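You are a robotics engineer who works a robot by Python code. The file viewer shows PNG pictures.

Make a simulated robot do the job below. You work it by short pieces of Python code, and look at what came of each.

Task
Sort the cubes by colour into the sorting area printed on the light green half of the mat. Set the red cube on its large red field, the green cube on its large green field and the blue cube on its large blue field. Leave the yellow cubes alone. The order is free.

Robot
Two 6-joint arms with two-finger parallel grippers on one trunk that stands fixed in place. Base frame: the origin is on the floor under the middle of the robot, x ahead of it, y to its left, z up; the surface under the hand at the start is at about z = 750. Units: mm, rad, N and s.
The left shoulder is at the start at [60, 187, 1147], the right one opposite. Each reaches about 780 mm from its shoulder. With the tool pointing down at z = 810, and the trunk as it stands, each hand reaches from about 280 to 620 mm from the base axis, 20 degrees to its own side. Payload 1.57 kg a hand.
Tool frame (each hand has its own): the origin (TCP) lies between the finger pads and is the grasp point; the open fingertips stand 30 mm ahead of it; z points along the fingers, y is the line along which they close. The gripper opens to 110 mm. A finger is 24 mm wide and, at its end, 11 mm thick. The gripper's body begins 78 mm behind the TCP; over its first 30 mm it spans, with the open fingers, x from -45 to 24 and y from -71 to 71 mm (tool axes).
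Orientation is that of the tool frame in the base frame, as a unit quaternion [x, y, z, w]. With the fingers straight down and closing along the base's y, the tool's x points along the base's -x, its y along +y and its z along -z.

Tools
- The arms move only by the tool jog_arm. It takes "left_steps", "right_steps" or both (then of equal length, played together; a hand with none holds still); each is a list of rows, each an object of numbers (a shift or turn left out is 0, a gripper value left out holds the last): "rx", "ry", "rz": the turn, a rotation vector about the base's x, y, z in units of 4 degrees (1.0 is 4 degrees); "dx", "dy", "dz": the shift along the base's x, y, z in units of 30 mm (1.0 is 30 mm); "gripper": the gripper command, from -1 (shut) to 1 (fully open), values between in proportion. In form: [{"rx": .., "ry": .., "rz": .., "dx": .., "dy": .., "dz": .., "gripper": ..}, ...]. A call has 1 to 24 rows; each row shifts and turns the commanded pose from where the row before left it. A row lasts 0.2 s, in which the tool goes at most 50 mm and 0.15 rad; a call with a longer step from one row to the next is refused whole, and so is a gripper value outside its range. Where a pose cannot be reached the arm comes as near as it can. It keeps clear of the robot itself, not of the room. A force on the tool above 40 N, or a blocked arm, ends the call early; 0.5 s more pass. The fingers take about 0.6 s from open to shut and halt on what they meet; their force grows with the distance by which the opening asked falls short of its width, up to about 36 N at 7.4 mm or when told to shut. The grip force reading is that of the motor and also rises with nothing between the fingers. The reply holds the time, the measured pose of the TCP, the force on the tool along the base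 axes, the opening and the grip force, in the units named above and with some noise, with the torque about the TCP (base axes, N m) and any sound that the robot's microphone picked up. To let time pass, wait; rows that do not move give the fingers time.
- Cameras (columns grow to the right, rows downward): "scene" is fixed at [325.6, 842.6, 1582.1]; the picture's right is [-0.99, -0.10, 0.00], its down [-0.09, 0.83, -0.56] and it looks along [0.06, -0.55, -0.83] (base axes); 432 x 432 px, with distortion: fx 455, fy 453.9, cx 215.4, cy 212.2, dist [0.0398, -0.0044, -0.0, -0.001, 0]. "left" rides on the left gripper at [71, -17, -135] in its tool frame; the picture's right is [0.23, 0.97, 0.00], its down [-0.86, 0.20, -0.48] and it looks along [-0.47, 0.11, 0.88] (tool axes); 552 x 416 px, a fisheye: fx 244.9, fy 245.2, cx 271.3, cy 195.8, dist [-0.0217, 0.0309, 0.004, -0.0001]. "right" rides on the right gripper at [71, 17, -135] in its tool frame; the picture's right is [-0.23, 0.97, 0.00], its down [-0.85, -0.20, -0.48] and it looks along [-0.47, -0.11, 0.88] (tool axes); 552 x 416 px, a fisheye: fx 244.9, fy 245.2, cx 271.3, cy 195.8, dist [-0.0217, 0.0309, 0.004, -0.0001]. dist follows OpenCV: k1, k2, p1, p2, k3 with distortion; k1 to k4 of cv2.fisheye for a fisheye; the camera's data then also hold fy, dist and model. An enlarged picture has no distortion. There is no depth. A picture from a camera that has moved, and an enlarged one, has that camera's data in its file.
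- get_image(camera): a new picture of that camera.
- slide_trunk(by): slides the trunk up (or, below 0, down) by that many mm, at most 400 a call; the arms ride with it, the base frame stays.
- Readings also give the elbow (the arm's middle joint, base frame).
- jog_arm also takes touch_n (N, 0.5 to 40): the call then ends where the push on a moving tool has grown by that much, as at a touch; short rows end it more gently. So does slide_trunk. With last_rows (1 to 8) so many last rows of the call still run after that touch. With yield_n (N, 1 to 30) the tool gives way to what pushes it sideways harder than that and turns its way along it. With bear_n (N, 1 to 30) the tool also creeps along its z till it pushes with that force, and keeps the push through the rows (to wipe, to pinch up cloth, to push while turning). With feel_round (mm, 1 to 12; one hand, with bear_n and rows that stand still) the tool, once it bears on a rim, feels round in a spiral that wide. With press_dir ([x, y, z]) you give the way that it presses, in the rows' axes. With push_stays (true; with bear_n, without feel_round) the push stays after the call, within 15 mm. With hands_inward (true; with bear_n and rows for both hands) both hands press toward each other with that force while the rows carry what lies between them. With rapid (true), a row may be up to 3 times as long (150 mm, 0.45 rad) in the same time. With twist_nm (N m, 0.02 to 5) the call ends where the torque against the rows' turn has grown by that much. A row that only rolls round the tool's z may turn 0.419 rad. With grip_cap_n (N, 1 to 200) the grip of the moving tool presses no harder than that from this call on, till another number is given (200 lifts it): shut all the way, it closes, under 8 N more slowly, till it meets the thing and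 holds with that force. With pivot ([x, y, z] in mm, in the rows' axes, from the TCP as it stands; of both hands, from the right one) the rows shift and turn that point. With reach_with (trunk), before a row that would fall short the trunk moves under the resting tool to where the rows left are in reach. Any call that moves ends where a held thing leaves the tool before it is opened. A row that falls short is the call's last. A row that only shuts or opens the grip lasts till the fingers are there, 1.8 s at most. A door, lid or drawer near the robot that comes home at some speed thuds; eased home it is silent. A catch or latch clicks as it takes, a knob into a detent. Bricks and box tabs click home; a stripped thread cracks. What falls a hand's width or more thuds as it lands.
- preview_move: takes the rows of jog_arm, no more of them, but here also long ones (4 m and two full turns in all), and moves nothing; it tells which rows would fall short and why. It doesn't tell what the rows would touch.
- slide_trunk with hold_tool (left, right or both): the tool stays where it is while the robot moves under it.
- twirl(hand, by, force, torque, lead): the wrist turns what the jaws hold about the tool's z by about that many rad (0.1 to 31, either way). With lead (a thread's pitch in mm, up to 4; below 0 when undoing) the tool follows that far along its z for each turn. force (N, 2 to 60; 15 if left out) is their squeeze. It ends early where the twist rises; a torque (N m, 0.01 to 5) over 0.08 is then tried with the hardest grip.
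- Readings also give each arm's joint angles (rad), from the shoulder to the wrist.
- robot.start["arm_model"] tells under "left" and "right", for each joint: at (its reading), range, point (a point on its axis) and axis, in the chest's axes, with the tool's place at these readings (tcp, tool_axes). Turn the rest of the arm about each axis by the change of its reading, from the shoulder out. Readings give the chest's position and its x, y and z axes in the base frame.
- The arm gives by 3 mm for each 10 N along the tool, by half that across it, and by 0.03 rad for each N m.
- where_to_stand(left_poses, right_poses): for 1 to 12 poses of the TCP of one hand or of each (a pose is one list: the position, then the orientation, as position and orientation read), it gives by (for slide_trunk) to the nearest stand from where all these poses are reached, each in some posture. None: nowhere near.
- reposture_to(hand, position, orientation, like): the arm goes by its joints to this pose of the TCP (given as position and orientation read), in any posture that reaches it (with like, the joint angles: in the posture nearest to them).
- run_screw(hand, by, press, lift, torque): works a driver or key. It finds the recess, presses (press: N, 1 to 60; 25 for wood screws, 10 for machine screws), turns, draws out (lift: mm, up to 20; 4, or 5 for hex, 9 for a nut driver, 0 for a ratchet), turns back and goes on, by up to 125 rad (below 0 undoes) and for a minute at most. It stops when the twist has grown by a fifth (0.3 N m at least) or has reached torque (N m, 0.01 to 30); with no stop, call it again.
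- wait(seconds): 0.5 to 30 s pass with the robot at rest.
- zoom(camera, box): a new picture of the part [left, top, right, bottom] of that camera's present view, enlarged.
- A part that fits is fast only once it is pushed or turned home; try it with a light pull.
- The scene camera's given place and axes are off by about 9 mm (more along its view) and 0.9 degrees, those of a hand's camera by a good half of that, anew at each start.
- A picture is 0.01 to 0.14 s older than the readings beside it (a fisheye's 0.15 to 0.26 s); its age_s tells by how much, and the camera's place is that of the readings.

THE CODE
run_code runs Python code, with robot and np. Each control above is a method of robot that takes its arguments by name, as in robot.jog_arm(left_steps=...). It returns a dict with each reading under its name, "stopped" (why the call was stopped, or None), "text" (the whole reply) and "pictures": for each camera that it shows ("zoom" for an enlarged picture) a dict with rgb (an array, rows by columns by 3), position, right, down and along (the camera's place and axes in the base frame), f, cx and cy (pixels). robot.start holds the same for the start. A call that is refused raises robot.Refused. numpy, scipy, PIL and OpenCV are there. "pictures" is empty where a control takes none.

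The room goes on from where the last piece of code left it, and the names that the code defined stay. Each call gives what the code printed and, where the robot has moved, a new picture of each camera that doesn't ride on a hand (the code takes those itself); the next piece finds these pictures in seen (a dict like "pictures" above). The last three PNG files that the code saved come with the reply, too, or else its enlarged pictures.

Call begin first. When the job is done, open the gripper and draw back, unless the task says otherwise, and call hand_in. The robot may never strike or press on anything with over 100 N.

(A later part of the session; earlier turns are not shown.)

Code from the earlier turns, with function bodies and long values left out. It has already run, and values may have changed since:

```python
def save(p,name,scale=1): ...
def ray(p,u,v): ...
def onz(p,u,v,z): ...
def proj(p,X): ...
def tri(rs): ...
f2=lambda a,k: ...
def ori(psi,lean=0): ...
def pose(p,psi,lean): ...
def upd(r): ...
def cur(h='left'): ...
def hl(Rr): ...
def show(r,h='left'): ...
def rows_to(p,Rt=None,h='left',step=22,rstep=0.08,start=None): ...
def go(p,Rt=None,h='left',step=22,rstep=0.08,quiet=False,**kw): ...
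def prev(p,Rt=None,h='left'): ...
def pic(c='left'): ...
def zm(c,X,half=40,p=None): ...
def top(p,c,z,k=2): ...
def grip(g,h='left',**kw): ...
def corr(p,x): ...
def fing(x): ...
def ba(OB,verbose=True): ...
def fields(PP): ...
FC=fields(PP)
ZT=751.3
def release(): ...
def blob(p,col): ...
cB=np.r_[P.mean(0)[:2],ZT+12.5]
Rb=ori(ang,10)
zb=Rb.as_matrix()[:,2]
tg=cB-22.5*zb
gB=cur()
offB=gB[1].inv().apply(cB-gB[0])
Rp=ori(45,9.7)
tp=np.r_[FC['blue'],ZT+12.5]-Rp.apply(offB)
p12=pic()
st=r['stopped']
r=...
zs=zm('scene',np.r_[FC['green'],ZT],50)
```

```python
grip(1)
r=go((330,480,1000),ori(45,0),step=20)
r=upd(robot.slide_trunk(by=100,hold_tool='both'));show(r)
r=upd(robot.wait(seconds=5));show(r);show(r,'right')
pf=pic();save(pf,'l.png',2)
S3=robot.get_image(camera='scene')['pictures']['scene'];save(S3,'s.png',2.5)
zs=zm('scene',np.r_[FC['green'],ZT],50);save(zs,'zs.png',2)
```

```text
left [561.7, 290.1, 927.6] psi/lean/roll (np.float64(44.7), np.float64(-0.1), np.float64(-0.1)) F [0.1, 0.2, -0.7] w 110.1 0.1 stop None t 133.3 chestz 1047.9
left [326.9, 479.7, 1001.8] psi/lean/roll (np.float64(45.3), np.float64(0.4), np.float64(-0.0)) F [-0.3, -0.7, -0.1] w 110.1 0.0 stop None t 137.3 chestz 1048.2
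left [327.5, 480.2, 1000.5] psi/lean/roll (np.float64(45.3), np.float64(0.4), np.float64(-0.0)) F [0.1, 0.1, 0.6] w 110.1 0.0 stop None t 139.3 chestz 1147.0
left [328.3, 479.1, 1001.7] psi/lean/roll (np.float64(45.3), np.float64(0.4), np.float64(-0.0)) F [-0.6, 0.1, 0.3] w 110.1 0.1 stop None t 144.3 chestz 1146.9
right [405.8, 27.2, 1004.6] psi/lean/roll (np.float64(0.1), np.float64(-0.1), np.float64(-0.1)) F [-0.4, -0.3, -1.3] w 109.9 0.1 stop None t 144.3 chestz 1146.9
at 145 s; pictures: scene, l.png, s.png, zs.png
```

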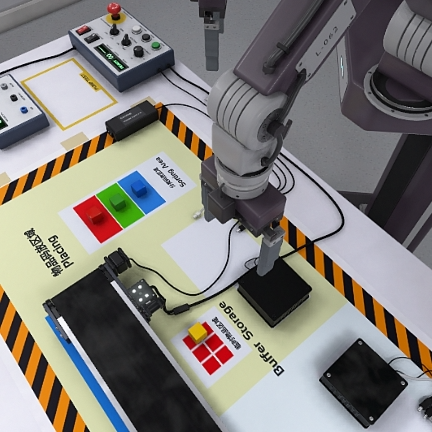

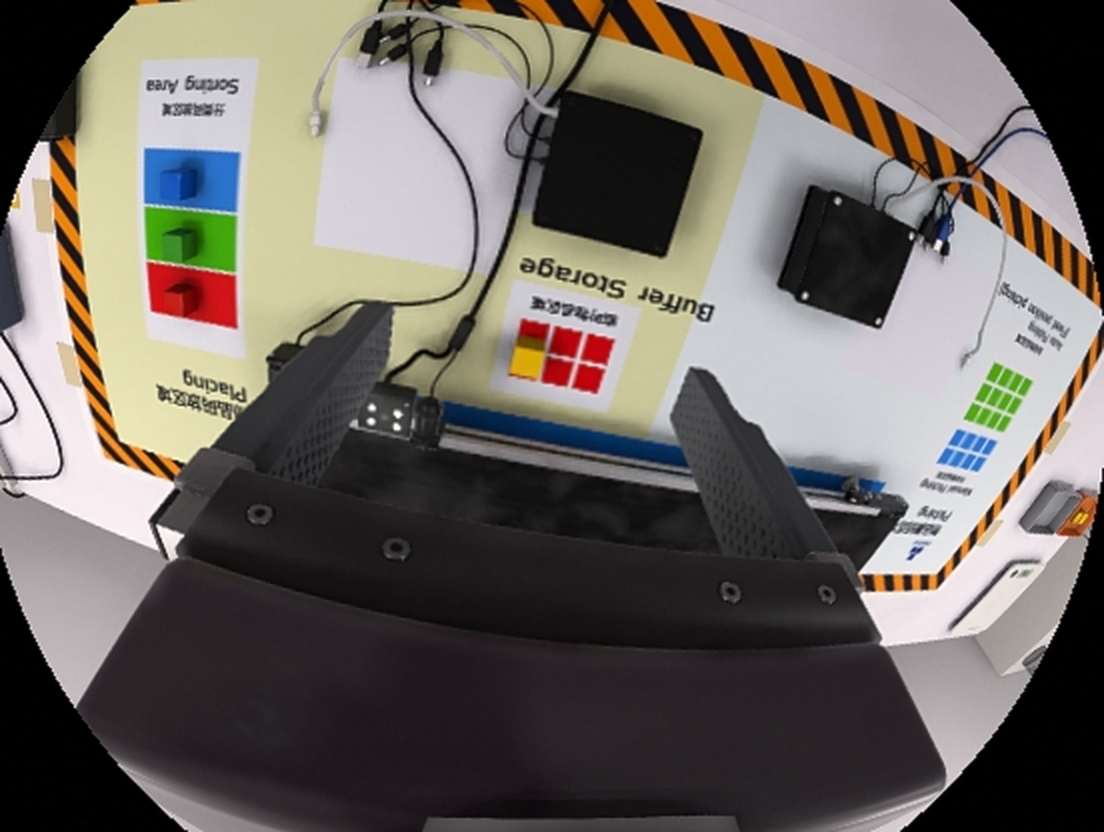

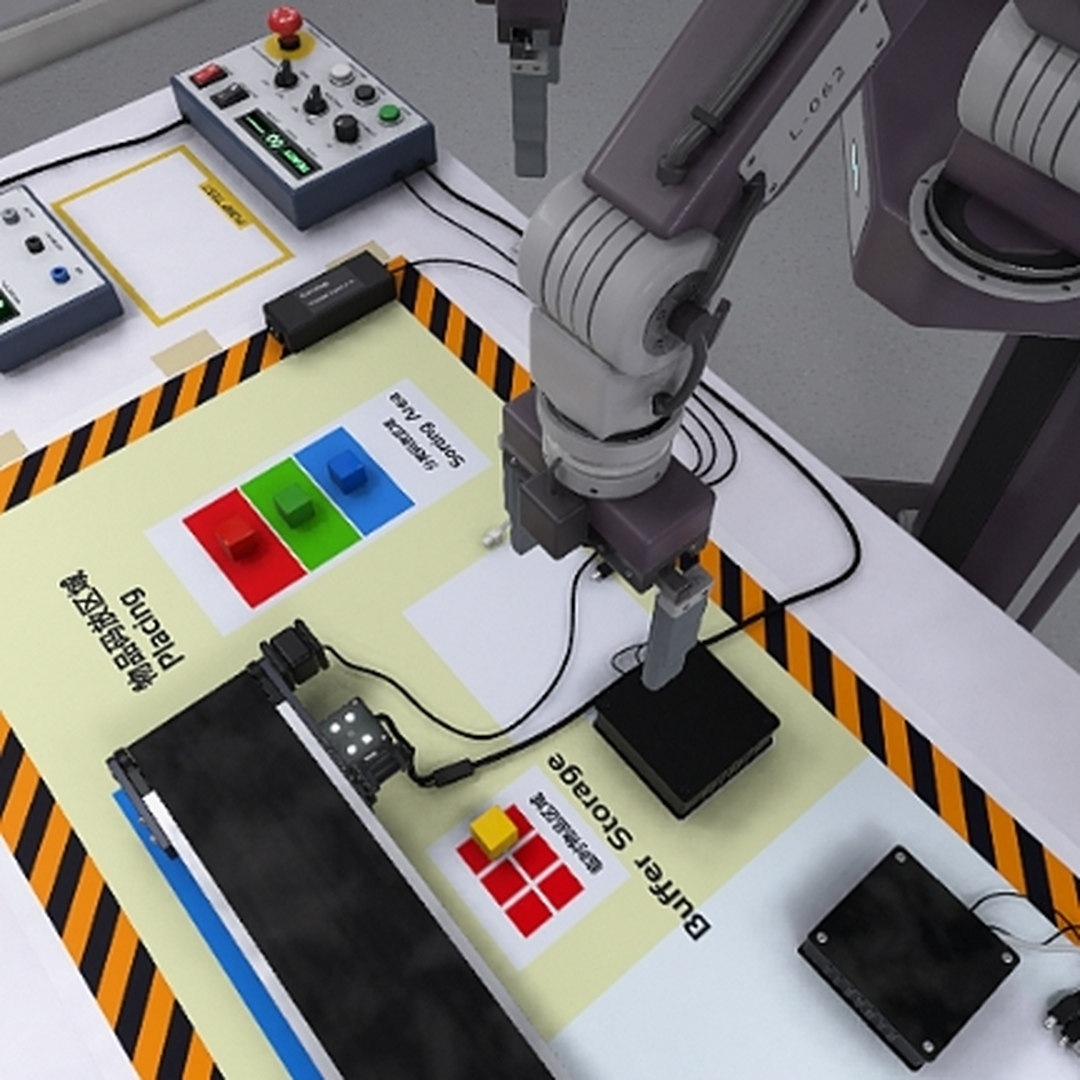

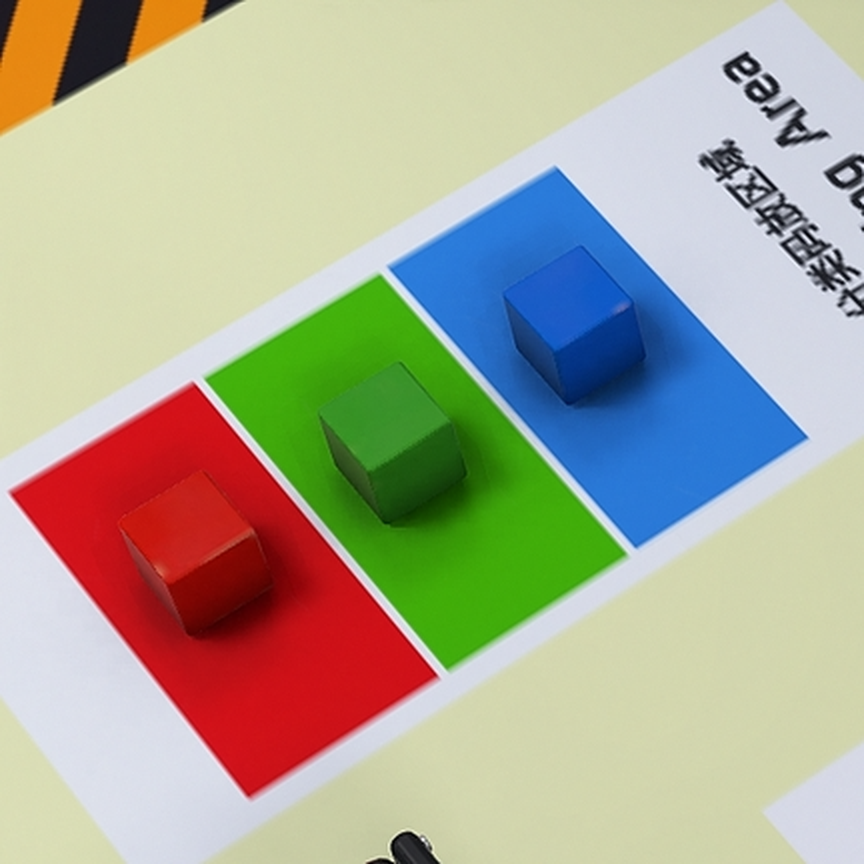

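Request:
hand_in()

```text
Handed in.
```

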